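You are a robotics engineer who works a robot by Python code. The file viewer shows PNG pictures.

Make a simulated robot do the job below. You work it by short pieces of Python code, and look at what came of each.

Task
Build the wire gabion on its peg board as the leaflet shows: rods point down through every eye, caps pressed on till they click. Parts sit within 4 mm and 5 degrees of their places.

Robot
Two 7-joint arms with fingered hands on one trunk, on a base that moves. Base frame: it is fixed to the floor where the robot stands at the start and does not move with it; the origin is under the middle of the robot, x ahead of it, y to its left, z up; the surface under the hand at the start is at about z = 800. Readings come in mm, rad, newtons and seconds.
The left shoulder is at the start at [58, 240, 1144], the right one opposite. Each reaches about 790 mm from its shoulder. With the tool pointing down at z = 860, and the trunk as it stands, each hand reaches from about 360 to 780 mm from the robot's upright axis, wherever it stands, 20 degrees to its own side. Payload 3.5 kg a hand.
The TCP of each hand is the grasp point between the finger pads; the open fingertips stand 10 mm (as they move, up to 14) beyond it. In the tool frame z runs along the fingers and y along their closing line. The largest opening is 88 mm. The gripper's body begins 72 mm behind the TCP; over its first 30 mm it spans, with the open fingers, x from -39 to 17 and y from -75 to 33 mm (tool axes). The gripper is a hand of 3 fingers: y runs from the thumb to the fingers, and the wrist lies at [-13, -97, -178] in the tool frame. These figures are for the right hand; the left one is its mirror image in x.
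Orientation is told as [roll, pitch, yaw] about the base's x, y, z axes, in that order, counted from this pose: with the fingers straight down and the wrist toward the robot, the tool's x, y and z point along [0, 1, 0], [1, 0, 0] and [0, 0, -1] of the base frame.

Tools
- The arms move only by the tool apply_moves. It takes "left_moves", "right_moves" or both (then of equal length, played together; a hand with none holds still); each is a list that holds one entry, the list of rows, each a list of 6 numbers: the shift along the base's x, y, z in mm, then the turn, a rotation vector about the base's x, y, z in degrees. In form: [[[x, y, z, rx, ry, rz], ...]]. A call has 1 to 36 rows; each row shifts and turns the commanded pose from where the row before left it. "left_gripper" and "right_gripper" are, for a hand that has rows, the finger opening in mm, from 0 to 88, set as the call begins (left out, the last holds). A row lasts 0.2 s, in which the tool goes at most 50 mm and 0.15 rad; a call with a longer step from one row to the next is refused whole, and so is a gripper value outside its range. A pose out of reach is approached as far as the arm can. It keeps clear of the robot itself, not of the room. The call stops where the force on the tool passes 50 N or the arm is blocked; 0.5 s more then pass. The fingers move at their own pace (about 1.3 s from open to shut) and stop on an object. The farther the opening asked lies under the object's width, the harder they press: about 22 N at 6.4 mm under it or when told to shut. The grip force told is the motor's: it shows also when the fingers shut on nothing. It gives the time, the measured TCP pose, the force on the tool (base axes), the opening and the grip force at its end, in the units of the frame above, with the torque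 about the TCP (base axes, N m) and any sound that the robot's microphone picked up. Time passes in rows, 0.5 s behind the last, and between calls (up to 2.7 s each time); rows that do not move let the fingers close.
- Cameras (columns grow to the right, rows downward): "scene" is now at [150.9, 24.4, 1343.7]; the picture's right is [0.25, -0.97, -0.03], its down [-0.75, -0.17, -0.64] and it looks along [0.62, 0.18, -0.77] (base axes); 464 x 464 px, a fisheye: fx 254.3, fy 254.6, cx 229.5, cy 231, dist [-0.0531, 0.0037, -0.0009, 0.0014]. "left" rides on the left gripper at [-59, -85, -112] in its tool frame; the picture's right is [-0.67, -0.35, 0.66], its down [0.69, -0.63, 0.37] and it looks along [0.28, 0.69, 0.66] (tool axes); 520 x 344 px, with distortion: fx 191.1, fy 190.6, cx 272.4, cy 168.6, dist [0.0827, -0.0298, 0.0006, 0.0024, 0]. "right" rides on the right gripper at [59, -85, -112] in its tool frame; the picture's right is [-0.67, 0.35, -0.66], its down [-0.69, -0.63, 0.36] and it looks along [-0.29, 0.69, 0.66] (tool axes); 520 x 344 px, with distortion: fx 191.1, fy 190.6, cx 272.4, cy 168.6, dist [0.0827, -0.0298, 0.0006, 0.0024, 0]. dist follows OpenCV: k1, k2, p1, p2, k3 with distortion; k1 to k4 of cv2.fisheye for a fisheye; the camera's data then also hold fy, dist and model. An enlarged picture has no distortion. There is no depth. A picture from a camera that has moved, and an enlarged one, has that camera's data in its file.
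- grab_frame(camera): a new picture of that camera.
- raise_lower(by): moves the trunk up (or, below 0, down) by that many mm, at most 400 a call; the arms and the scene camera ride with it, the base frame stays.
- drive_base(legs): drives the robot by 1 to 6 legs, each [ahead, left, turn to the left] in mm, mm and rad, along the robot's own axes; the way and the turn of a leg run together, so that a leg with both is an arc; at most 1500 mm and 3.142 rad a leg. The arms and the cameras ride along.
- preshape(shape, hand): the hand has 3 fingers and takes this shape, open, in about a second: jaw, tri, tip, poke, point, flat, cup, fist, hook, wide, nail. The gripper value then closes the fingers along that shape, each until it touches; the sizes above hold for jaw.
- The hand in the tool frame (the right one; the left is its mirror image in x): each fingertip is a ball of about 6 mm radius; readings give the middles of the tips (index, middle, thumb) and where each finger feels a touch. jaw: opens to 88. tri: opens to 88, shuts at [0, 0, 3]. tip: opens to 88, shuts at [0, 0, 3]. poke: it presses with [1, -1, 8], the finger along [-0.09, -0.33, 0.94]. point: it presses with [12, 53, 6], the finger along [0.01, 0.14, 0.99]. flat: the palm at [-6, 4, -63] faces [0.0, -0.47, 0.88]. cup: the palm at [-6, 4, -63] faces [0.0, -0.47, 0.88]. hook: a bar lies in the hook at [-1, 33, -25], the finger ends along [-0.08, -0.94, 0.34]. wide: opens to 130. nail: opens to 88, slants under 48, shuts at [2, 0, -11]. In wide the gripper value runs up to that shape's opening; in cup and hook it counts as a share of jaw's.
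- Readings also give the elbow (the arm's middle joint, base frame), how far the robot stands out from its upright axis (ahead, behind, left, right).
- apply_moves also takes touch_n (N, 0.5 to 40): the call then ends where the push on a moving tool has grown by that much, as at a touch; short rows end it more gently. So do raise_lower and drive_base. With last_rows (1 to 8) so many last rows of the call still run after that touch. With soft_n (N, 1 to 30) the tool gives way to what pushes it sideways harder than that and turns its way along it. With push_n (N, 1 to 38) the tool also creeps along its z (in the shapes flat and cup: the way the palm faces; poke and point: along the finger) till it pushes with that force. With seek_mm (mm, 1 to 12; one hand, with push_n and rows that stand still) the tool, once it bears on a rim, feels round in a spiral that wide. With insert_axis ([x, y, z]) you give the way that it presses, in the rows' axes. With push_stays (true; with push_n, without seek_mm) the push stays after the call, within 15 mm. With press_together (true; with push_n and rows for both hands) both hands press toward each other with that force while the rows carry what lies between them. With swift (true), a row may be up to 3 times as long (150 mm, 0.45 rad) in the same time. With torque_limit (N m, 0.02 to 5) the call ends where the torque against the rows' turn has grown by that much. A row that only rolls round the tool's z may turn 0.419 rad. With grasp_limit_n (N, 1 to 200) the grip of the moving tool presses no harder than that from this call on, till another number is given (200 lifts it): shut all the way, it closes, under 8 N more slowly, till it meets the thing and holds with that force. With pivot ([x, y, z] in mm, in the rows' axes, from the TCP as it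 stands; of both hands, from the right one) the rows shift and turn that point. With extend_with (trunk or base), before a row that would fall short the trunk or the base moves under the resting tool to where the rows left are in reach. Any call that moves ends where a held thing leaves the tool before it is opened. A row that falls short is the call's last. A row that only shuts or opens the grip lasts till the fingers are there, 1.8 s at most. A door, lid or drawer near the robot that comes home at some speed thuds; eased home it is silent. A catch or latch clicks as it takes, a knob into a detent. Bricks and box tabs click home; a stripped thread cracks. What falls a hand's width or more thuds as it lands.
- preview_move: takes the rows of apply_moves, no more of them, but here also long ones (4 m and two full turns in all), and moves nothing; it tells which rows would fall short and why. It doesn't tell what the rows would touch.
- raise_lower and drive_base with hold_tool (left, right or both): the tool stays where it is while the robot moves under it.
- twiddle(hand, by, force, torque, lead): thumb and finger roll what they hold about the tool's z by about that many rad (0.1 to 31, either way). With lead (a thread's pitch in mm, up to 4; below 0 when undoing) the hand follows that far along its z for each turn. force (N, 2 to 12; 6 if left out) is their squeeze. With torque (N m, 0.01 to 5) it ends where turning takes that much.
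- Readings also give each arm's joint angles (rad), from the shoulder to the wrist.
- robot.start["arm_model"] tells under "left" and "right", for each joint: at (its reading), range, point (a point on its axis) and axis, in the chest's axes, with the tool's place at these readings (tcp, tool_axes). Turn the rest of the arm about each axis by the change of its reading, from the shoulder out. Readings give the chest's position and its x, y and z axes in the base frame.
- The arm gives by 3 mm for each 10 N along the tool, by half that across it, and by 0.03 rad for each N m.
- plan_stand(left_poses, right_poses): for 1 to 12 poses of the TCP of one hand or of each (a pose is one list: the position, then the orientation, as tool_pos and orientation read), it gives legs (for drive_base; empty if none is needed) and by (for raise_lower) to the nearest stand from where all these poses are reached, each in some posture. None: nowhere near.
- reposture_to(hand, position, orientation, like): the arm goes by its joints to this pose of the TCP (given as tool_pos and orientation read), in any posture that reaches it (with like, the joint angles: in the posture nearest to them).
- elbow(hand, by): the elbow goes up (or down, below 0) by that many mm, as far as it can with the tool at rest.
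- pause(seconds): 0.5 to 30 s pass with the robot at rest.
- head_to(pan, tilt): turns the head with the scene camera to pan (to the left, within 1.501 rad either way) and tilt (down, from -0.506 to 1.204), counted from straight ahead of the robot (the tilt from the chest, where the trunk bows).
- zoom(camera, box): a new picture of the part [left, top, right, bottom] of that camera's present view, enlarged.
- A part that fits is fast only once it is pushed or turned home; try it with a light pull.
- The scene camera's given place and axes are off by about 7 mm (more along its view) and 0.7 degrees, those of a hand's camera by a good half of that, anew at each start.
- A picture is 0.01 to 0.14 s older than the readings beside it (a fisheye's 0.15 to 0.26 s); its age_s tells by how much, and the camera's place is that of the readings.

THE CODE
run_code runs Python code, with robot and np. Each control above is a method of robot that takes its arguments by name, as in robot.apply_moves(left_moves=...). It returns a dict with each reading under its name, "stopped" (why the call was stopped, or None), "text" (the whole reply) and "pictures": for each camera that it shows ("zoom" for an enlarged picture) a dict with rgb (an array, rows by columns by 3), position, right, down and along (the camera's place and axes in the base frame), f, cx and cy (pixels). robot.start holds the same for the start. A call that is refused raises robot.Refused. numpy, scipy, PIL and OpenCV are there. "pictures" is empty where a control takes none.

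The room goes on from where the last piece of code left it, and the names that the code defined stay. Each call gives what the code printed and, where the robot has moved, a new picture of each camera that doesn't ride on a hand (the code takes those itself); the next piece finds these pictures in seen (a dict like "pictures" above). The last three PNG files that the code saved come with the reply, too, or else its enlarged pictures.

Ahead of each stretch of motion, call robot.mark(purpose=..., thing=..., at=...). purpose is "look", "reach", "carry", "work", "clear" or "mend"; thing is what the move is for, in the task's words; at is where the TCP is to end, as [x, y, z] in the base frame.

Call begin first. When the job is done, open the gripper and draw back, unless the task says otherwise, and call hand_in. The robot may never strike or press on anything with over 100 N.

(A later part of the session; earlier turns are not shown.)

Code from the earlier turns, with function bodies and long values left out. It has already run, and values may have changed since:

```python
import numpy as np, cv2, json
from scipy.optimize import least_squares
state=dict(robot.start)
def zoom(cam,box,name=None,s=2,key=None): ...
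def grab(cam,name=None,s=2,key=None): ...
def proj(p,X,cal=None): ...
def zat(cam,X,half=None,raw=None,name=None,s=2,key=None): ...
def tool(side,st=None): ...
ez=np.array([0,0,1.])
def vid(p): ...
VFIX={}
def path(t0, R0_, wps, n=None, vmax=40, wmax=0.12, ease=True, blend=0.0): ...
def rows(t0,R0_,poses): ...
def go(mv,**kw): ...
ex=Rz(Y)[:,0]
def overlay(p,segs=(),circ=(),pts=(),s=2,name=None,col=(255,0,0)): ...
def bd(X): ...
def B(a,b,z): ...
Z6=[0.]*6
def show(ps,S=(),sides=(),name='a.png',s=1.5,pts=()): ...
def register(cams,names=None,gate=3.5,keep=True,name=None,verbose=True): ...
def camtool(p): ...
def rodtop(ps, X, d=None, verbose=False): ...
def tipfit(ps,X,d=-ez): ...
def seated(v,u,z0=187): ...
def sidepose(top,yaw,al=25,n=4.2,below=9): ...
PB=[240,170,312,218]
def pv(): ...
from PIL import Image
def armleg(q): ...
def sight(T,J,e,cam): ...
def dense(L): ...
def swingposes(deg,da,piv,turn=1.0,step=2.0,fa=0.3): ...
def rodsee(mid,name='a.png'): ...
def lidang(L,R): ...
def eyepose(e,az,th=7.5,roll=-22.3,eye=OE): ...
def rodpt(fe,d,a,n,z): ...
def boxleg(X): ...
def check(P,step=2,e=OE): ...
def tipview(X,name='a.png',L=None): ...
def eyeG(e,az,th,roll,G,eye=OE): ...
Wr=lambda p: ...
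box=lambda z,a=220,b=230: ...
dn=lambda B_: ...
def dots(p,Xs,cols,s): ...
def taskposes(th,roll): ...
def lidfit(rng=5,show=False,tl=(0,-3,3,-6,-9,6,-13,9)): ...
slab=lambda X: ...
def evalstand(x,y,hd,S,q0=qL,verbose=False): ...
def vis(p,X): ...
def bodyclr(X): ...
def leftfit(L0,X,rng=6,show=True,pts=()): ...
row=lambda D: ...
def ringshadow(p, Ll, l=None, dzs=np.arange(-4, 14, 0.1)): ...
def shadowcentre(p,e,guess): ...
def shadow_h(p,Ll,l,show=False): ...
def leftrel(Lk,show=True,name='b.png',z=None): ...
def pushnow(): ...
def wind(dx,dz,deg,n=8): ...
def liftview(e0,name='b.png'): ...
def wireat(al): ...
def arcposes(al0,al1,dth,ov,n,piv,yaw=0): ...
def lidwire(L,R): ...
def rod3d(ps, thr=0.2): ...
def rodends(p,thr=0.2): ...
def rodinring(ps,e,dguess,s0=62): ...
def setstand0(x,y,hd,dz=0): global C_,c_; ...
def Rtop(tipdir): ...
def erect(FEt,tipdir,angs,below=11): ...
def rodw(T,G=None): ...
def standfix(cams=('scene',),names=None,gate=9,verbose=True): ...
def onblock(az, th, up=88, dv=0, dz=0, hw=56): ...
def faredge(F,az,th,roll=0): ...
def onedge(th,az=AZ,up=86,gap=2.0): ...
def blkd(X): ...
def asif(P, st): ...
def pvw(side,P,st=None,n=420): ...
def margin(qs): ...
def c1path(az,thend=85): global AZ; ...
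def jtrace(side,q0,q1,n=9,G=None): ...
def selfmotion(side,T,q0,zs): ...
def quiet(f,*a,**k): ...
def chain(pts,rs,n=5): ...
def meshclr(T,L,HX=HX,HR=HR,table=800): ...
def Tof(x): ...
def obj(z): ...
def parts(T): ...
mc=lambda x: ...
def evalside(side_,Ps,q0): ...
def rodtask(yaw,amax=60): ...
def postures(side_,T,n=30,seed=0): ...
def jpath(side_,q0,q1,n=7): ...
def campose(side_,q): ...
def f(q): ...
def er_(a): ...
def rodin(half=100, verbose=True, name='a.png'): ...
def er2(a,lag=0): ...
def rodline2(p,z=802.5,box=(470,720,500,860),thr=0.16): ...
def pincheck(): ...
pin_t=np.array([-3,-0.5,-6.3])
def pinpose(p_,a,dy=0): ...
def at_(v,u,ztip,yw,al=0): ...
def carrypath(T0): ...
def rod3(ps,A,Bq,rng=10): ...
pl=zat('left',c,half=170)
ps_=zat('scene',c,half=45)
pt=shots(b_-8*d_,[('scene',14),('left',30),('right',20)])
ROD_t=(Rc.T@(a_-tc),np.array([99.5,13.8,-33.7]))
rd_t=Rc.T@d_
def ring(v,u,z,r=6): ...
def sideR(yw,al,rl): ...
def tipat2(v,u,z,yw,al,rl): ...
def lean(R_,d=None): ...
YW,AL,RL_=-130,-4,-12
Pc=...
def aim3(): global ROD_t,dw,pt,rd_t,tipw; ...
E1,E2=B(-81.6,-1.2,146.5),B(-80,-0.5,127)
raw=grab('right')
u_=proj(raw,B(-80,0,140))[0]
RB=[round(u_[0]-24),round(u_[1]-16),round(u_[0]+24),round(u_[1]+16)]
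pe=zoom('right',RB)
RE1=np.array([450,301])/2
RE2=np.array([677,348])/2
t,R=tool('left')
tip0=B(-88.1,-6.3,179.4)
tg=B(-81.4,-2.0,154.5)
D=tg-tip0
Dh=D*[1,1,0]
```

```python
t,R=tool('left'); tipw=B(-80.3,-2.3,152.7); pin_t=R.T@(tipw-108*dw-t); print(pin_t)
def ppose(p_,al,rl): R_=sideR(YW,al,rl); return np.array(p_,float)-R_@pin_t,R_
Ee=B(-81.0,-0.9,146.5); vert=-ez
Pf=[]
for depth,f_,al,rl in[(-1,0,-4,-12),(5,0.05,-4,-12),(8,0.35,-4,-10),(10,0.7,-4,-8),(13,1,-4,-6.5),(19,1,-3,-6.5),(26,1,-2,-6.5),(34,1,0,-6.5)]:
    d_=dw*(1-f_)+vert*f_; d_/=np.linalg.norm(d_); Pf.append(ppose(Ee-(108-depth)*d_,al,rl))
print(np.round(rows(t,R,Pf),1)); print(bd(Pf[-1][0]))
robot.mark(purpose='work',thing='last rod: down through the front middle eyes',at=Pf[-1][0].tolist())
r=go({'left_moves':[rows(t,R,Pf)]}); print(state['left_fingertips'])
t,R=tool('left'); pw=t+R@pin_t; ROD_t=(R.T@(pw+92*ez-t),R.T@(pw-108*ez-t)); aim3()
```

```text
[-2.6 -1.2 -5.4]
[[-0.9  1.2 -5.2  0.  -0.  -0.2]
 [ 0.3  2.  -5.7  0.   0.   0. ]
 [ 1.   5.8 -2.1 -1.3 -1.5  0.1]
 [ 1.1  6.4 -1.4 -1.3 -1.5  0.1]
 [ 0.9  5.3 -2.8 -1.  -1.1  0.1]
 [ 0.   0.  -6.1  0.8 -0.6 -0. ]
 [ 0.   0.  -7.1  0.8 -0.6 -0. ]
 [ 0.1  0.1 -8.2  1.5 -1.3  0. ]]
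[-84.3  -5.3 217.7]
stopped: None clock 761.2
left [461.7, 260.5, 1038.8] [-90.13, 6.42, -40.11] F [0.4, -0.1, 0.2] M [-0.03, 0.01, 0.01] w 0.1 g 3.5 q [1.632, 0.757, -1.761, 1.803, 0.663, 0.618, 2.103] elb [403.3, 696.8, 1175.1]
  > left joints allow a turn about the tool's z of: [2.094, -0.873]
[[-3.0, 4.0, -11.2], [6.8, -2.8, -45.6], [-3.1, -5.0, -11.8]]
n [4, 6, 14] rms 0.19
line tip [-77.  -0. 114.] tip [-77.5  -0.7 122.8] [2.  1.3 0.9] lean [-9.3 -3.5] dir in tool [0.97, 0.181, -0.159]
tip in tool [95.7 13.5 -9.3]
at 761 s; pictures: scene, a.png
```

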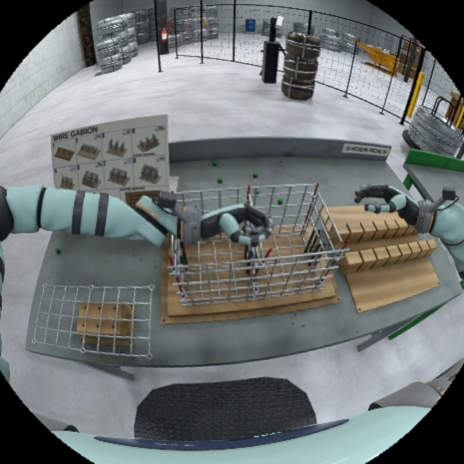

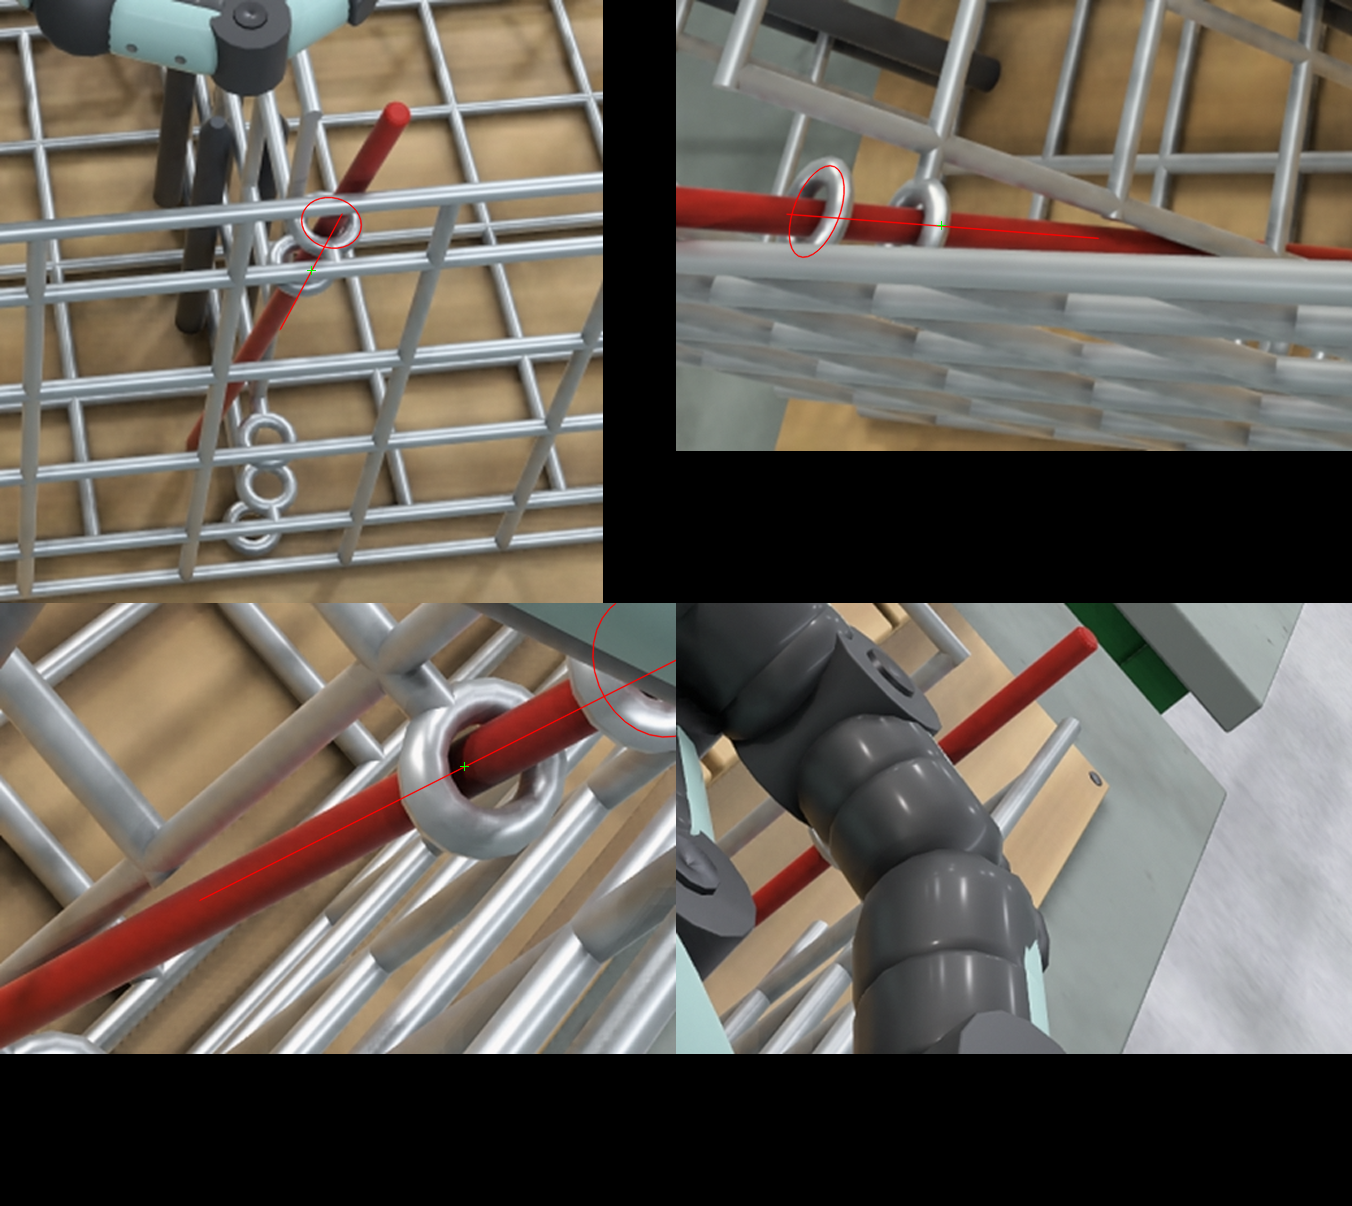

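```python
register(['scene','left'],verbose=False)
def rightfix():
    raw=grab('right'); v=vid(raw); VFIX.pop(v,None); pe=zoom('right',RB)
    f=lambda x: (VFIX.__setitem__(v,np.r_[x,0,0,0]),np.r_[proj(pe,E1)[0]-RE1,proj(pe,E2)[0]-RE2,x/0.02])[1]
    x=least_squares(f,np.zeros(3),x_scale=1e-3).x; f(x); return raw
raw=rightfix()
c=B(-80,0,110); ps=[zat('scene',c,half=26),zat('left',c,half=110),zat('right',c,half=70,raw=raw)]
a_,b_=rod3(ps,B(-88,-9,197),B(-62,15,2),10); print(bd(a_),bd(b_),lean(np.eye(3),(b_-a_)/np.linalg.norm(b_-a_)))
pt=[zat('scene',a_,half=10),zat('left',a_,half=30),zat('right',a_,half=24,raw=raw)]; Xt,e_=rodtop(pt,a_); print(None if Xt is None else bd(Xt),e_)
show(ps+pt,[np.array([a_,b_])],s=1.1,pts=[Xt] if Xt is not None else [])
```

```text
n [15, 23, 16] rms 0.23
[-90.6  -6.6 197. ] [-58.8  12.8   2.2] [-9.3 -5.7]
[-88.5  -3.8 191.7] [1. 1.]
at 761 s; pictures: a.png
```

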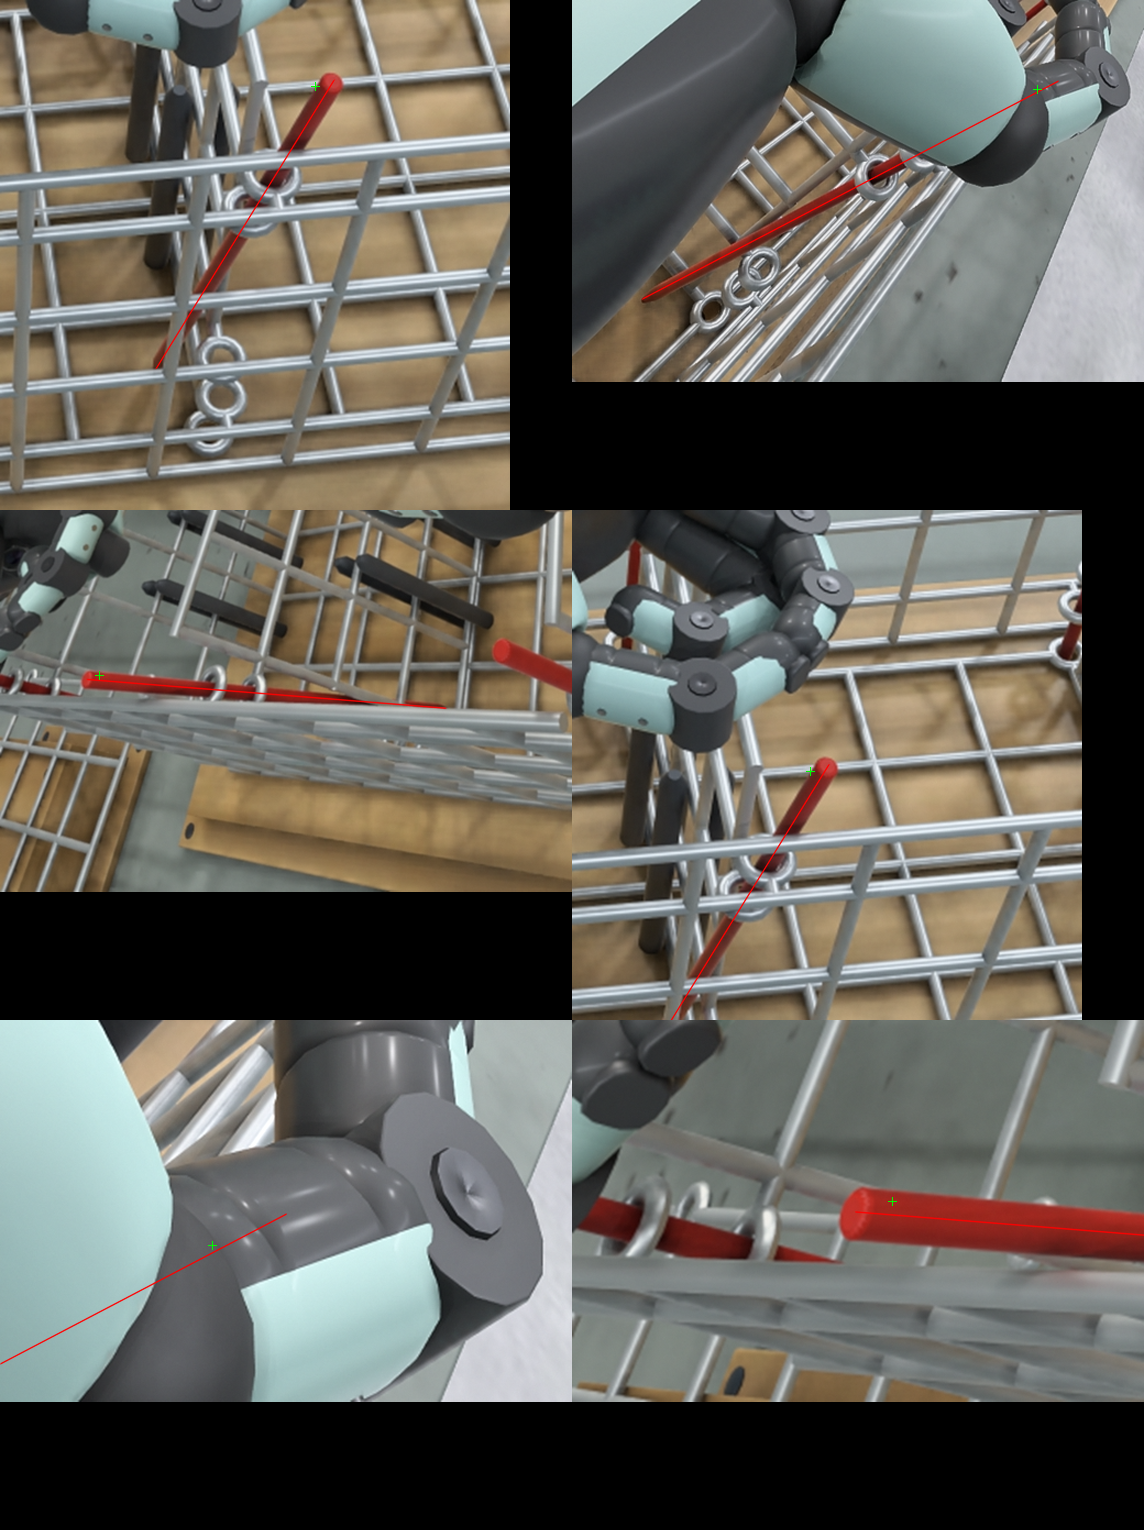

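```python
dw=(b_-a_)/np.linalg.norm(b_-a_); top=a_.copy(); pp_=top+9*dw
Tp=sidepose(pp_+9*ez,-130,al=15,n=3.6,below=9); t,R=tool('left'); print(bd(Tp[0]),bd(t))
mid=(Tp[0]+[0,0,20],Tp[1])
Pp=path(t,R,[mid,Tp],vmax=10,wmax=0.08); print(len(Pp),pvw('left',Pp))
robot.mark(purpose='mend',thing='last rod: grip its top anew',at=Tp[0].tolist())
r=go({'left_moves':[rows(t,R,Pp)+[Z6]]},left_gripper=14)
def topcheck():
    register(['scene','left'],verbose=False); raw=rightfix()
    ps=[zat('scene',top,half=13),zat('left',top,half=40),zat('right',top,half=30,raw=raw)]
    Xt,e_=rodtop(ps,top,dw); tc,Rc=camtool(ps[1]); t,R=tool('left'); tt=np.array(state['left_fingertips']); m=(tt[0]+tt[2])/2
    for nm,X in(('fit',Xt),('known',top)):
        if X is not None:
            for n2,(a,b) in(('cam',(tc,Rc)),('read',(t,R))): print(nm,n2,'pinch point rel tips middle',(b.T@(X+9*dw-a)-m).round(1))
    print(None if Xt is None else bd(Xt),e_,tt.tolist()); show(ps,[],sides=['left'],s=1.3,pts=[top])
topcheck()
```

```text
[-92.6 -11.  182.8] [-86.7  -5.  219.3]
7 every row is in reach
stopped: None clock 763.1
left [457.3, 254.2, 1001.8] [-75.06, -0.06, -39.88] F [1.1, 0.1, 0.4] M [0.0, -0.02, 0.02] w 14.4 g 0.1 q [1.637, 0.737, -1.763, 1.817, 0.613, 0.443, 1.984] elb [408.1, 690.4, 1172.6]
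  > left joints allow a turn about the tool's z of: [2.269, -1.047]
fit cam pinch point rel tips middle [-1.9 -1.2  4.3]
fit read pinch point rel tips middle [-1.2 -1.9  4.5]
known cam pinch point rel tips middle [-2.2 -0.9  5. ]
known read pinch point rel tips middle [-1.5 -1.6  5.1]
[-90.3  -5.8 196.8] [0.3 0.5 0.7] [[-2.4, 12.5, -11.3], [7.0, -2.7, -40.8], [-3.0, -13.1, -12.6]]
at 763 s; pictures: scene, a.png
```

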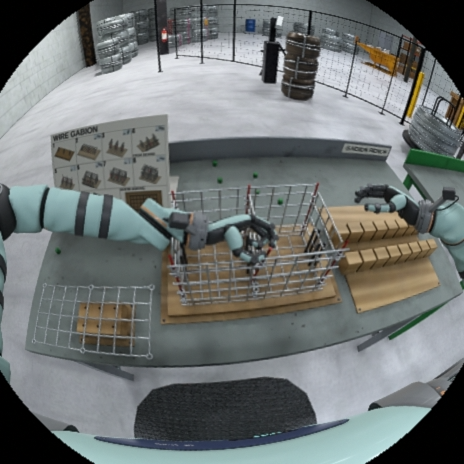

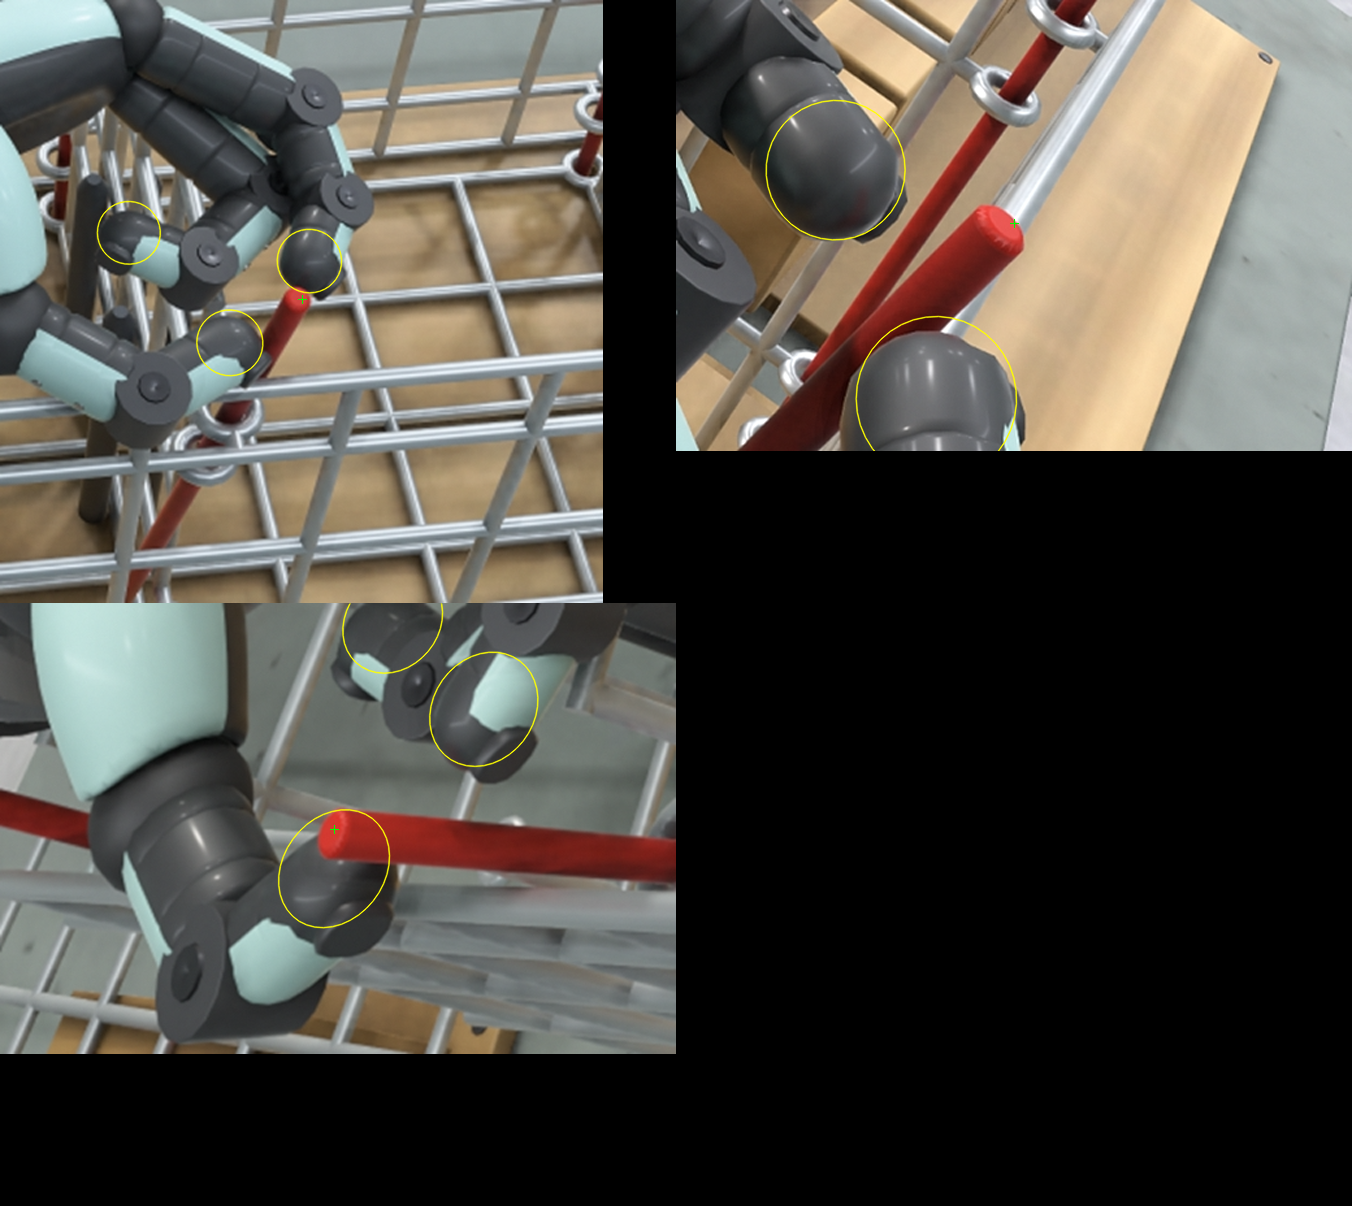

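```python
t,R=tool('left')
r=go({'left_moves':[[row(R@[0,-1.6,2.2]),Z6,Z6]]},left_gripper=4.5,grasp_limit_n=4); print(state['left_fingertips'])
r=go({'left_moves':[[Z6]]},left_gripper=0.8,grasp_limit_n=4); print(state['left_fingertips'],pv()[1])
topcheck()
```

```text
stopped: None clock 764.2
left [454.9, 254.7, 1001.3] [-75.06, -0.06, -39.88] F [0.2, 0.5, -0.6] M [0.03, -0.01, 0.0] w 7.8 g 0.0 q [1.632, 0.738, -1.758, 1.826, 0.618, 0.431, 1.981] elb [407.8, 690.1, 1173.4]
  > left_mean force: [-0.13, 0.18, 0.18]
  > right_mean force: [-0.14, 0.1, -0.29]
  > left joints allow a turn about the tool's z of: [2.269, -1.047]
[[-2.7, 9.0, -10.9], [7.0, -2.7, -40.8], [-1.5, -9.9, -12.1]]
stopped: None clock 765.2
left [454.9, 254.7, 1001.2] [-75.06, -0.06, -39.88] F [0.1, -0.2, 0.3] M [0.01, -0.02, 0.02] w 1.4 g 3.8 q [1.632, 0.738, -1.758, 1.826, 0.618, 0.431, 1.981] elb [407.8, 690.1, 1173.4]
  > left_mean force: [-0.11, 0.02, -0.12]
  > left_touch: [[0.8, 1.9, -5.2], -, [0.2, -2.7, -5.8]]
  > right_mean force: [0.05, -0.09, 0.0]
  > left joints allow a turn about the tool's z of: [2.269, -1.047]
[[-4.0, 5.8, -10.9], [6.1, -2.4, -44.1], [-2.0, -7.9, -10.5]] (0.0, 35.16)
fit cam pinch point rel tips middle [ 0.1 -0.1  4.4]
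fit read pinch point rel tips middle [-0.4  0.5  5.2]
known cam pinch point rel tips middle [-1.1  0.8  1.8]
known read pinch point rel tips middle [-1.5  1.3  2.6]
[-92.7  -7.6 195.2] [0.3 0.6 0.7] [[-4.0, 5.8, -10.9], [6.1, -2.4, -44.1], [-2.0, -7.9, -10.5]]
at 765 s; pictures: scene, a.png
```

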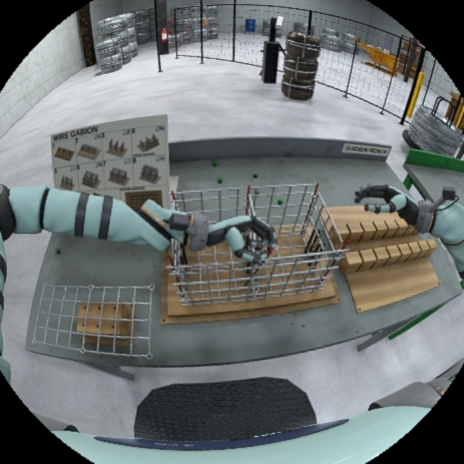

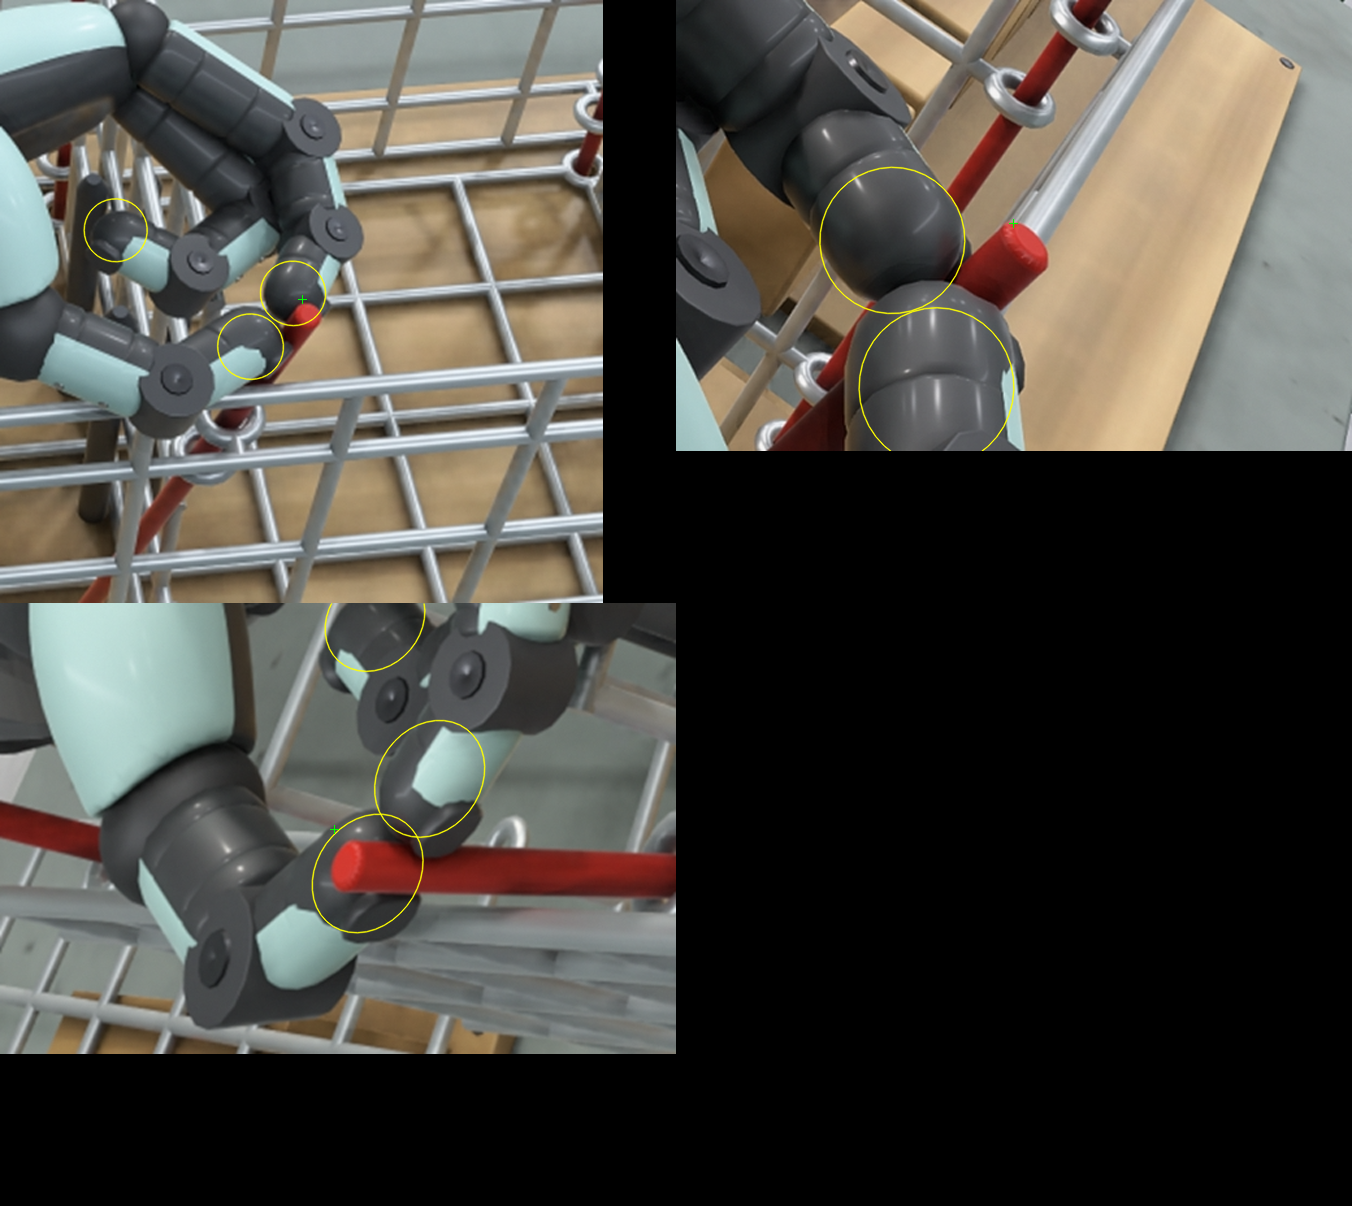

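```python
t,R=tool('left'); topw=B(-92.7,-7.6,195.2); Ee0=B(-82.4,-1.9,146.5); d0=(Ee0-topw)/np.linalg.norm(Ee0-topw); pw=topw+9*d0; pin_t=R.T@(pw-t); L0=np.linalg.norm(Ee0-pw); print(pin_t,L0,lean(np.eye(3),d0))
Ee=B(-81.0,-0.9,146.5)
def up_(lift,f_,al):
    d_=d0*f_-ez*(1-f_); d_/=np.linalg.norm(d_); return ppose(Ee+(Ee0-Ee)*f_-(L0+lift)*d_,al,0)
Pf=[up_(*x_) for x_ in[(4,0.92,14),(13,0.82,12.5),(25,0.7,11),(38,0.6,9.5),(49,0.5,8),(56,0.25,5),(58,0,2)]]
robot.mark(purpose='mend',thing='last rod: lift it and set it plumb',at=Pf[-1][0].tolist())
r=go({'left_moves':[rows(t,R,Pf)]}); print(state['left_fingertips'])
def lowcheck():
    global tipw,dw
    register(['scene','left'],verbose=False); raw=rightfix(); t,R=tool('left'); pw=t+R@pin_t
    c=B(-80,0,130); ps=[zat('scene',c,half=32),zat('left',c,half=110),zat('right',c,half=80,raw=raw)]
    d_=Ee-pw; d_/=np.linalg.norm(d_); a_,b_=rod3(ps,pw-9*d_,pw+191*d_,10); dw=(b_-a_)/np.linalg.norm(b_-a_); print('top',bd(a_),'tip',bd(b_),'lean',lean(np.eye(3),dw))
    pt=[zat('scene',b_,half=10),zat('left',b_,half=22)]; tp_,e_=tipfit(pt,b_,dw); print('tipfit',None if tp_ is None else bd(tp_),e_); tipw=b_
    show(pt+[ps[0],zoom('left',PB)],[np.array([b_-20*dw,b_+60*dw])],s=1.3,pts=[b_])
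lowcheck()
```

```text
[-3.4 -0.3 -5.9] 41.10259474318672 [-11.9  -6.7]
stopped: None clock 767.1
left [464.1, 259.6, 1061.4] [-88.01, 0.29, -40.05] F [-0.3, 0.1, -0.3] M [0.01, 0.0, 0.01] w 1.0 g 4.2 q [1.634, 0.78, -1.702, 1.82, 0.651, 0.599, 2.049] elb [401.4, 701.3, 1176.6]
  > left_touch: [[-0.1, 2.5, -6.7], -, [0.3, -2.5, -5.0]]
  > left joints allow a turn about the tool's z of: [2.269, -1.047]
[[-4.0, 5.8, -10.9], [7.3, -3.9, -44.4], [-2.0, -7.9, -10.5]]
n [20, 18, 23] rms 0.69
top [-83.3  -1.1 254.5] tip [-76.6   0.3  54.4] lean [-1.9 -0.4]
tipfit [-77.    0.1  53.1] [0.6 0.6]
at 767 s; pictures: scene, a.png
```

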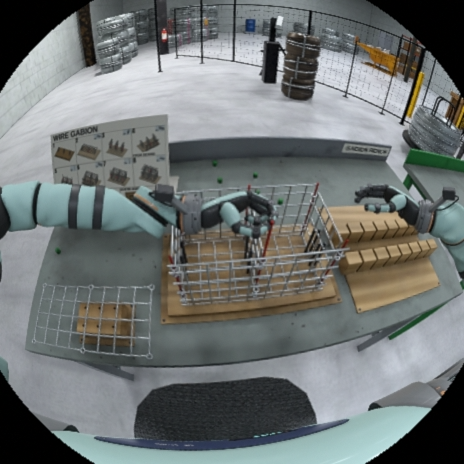

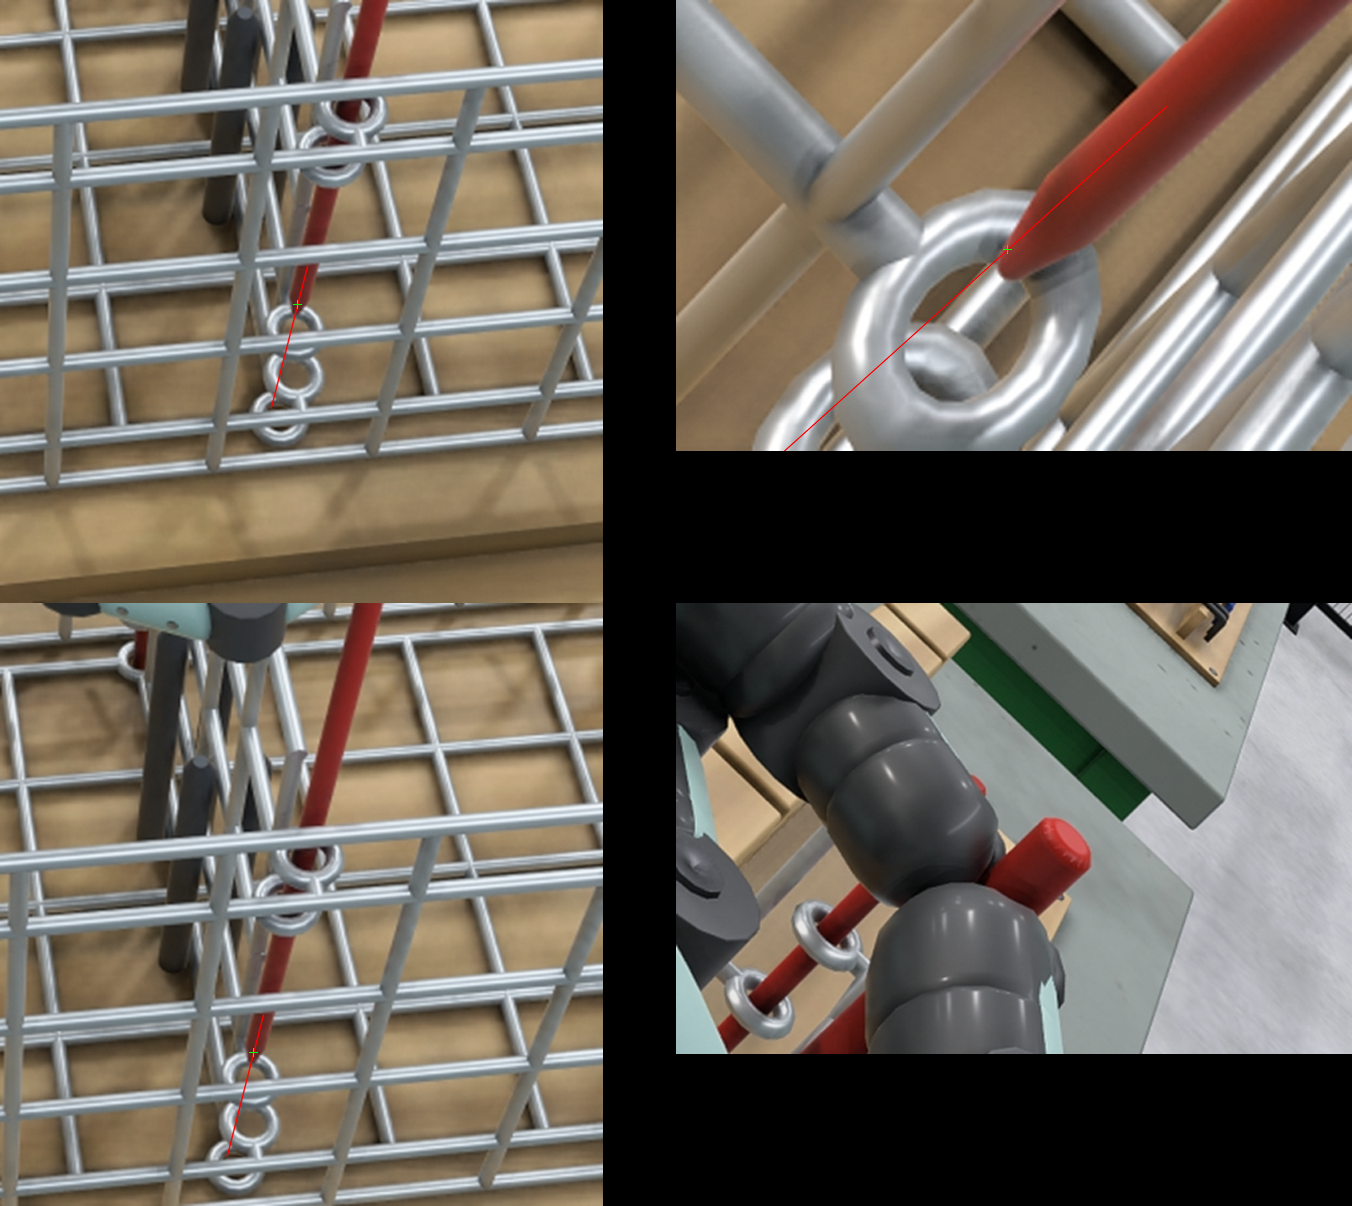

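```python
t,R=tool('left'); pw=t+R@pin_t; print(bd(pw))
Pf=[ppose(pw+dv*ex+[0,0,-dz],al,0) for dv,dz,al in[(2.5,1.5,2),(3.2,7,2),(3.2,15,2),(3.2,23,2),(3.2,31,3),(3.2,39,5),(3.2,46,8),(3.2,52,11),(3.2,58,14)]]
print(bd(Pf[-1][0]))
robot.mark(purpose='work',thing='last rod: down through the front middle eyes',at=Pf[-1][0].tolist())
r=go({'left_moves':[rows(t,R,Pf)]},touch_n=2.5); print(state['left_fingertips'])
Xt=seated(-81,-1,195)
```

```text
[-80.5  -1.9 245.5]
[-80.6  -5.5 182.8]
stopped: stopped in row 9 (left hand): the held thing left the tool; the commanded pose is now the measured one clock 770.1
left [466.7, 261.6, 1007.0] [-78.44, -0.17, -40.05] F [-0.3, 0.1, 0.6] M [0.02, -0.05, 0.01] w 0.1 g 4.3 q [1.625, 0.738, -1.768, 1.772, 0.581, 0.536, 2.0] elb [405.7, 692.8, 1172.1]
  > left joints allow a turn about the tool's z of: [2.094, -1.047]
  > stopped in row 9 (left hand): the held thing left the tool; the commanded pose is now the measured one
[[-4.1, 3.7, -10.9], [7.0, -1.7, -45.8], [-3.2, -6.2, -11.8]]
rod top None None
at 770 s; pictures: scene, a.png
```

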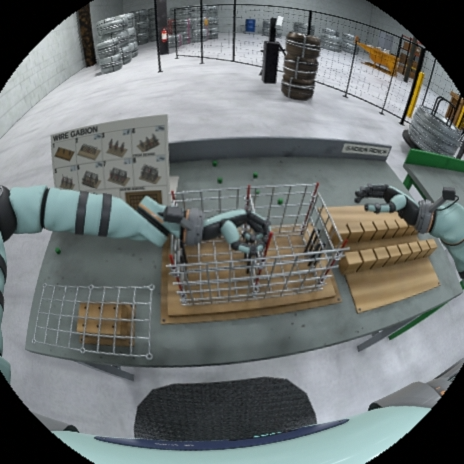

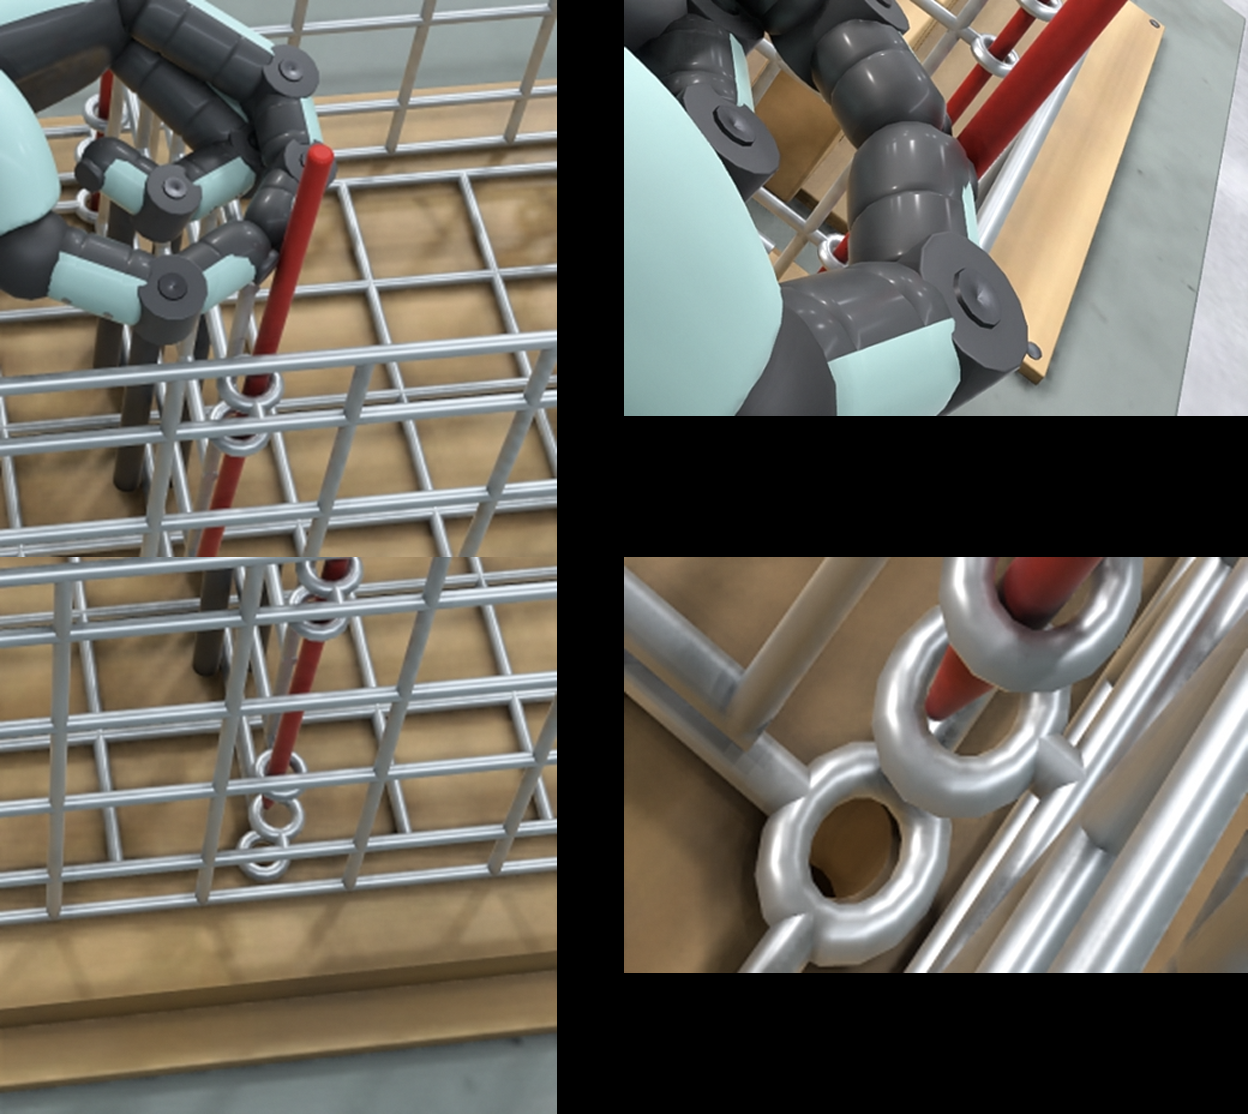

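```python
register(['scene','left'],verbose=False); raw=rightfix()
c=B(-80,0,130); ps=[zat('scene',c,half=32),zat('left',c,half=110),zat('right',c,half=80,raw=raw)]
a_,b_=rod3(ps,B(-81,-2,227),B(-79,1,27),8); dw=(b_-a_)/np.linalg.norm(b_-a_); print('top',bd(a_),'tip',bd(b_),'lean',lean(np.eye(3),dw))
pt=[zat('scene',B(-80,0,25),half=7),zat('left',B(-80,0,25),half=24)]
show(pt,[ring(-79.2,0.2,47),ring(-80.8,-0.8,26.5),ring(-81.3,0,2.6),np.array([b_,b_-60*dw])],s=1.5)
Xt,e_=rodtop([zat('scene',a_,half=10),zat('right',a_,half=24,raw=raw),zat('left',a_,half=40)],a_,dw); print(bd(Xt),e_)
```

```text
n [25, 16, 17] rms 0.50
top [-82.7  -3.8 227. ] tip [-77.4   0.8  27. ] lean [-1.5 -1.3]
[-81.8  -4.3 228. ] [0.2 1.  1.1]
at 770 s; pictures: a.png
```

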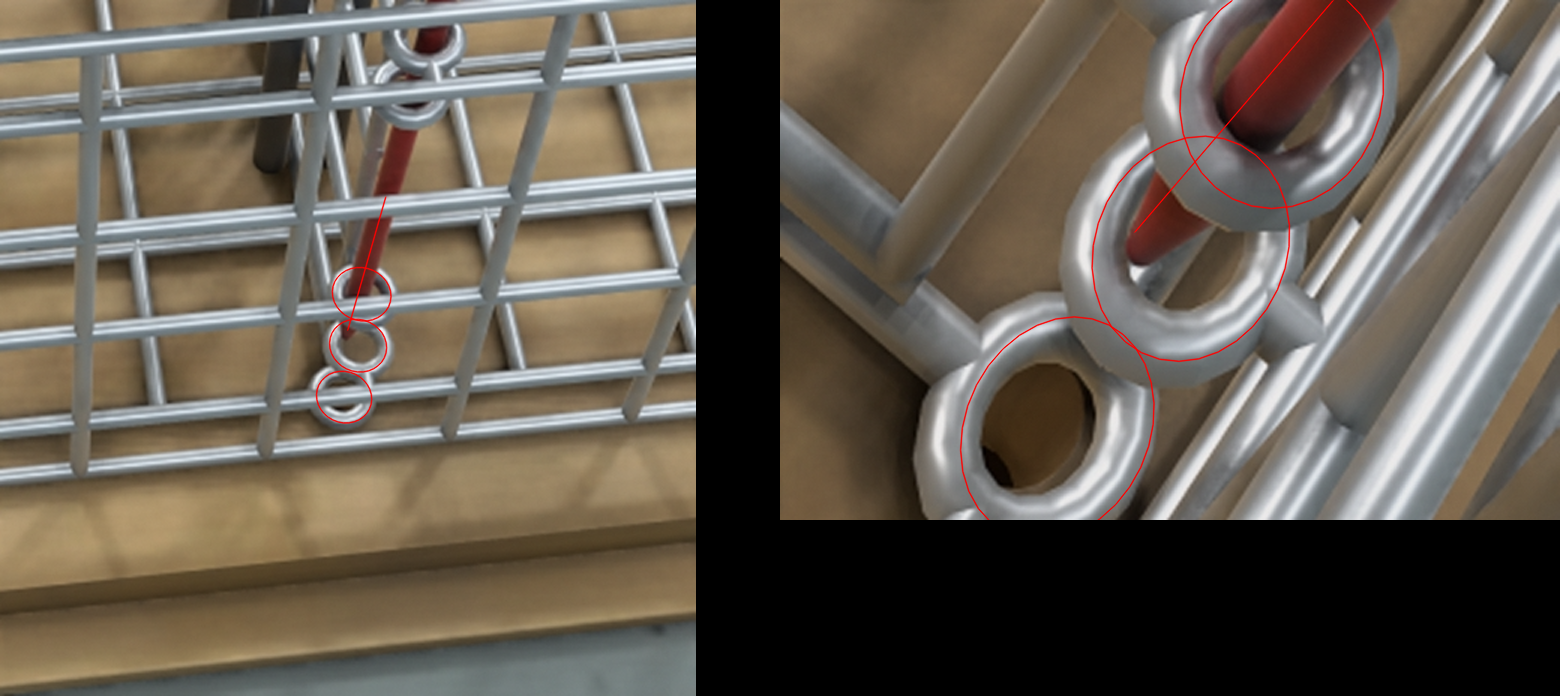

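```python
top=B(-82.2,-4.0,227.5); pp_=top+9*dw
Tp=sidepose(pp_+9*ez,-130,al=8,n=2.4,below=9); t,R=tool('left')
Pp=path(t,R,[(t+R@[0,0,-2]+[0,0,12],R),Tp],vmax=9,wmax=0.08); print(len(Pp))
robot.mark(purpose='mend',thing='last rod: grip its top anew',at=Tp[0].tolist())
r=go({'left_moves':[rows(t,R,Pp)+[Z6]]},left_gripper=14)
topcheck()
```

```text
5
stopped: None clock 771.5
left [463.6, 254.4, 1034.1] [-81.7, 0.17, -40.11] F [-1.2, -0.5, 0.3] M [-0.04, 0.01, -0.03] w 14.0 g 0.1 q [1.644, 0.75, -1.733, 1.803, 0.625, 0.532, 2.028] elb [406.2, 689.7, 1176.7]
  > left joints allow a turn about the tool's z of: [2.094, -1.047]
fit cam pinch point rel tips middle [-1.  -0.4  0.6]
fit read pinch point rel tips middle [-0.2 -1.3  0.4]
known cam pinch point rel tips middle [-1.7 -1.4  2.7]
known read pinch point rel tips middle [-0.9 -2.4  2.5]
[-80.   -3.2 227.1] [0.4 1.1 1.1] [[-2.0, 13.0, -10.1], [7.4, -2.8, -40.5], [-1.8, -14.1, -11.2]]
at 772 s; pictures: scene, a.png
```

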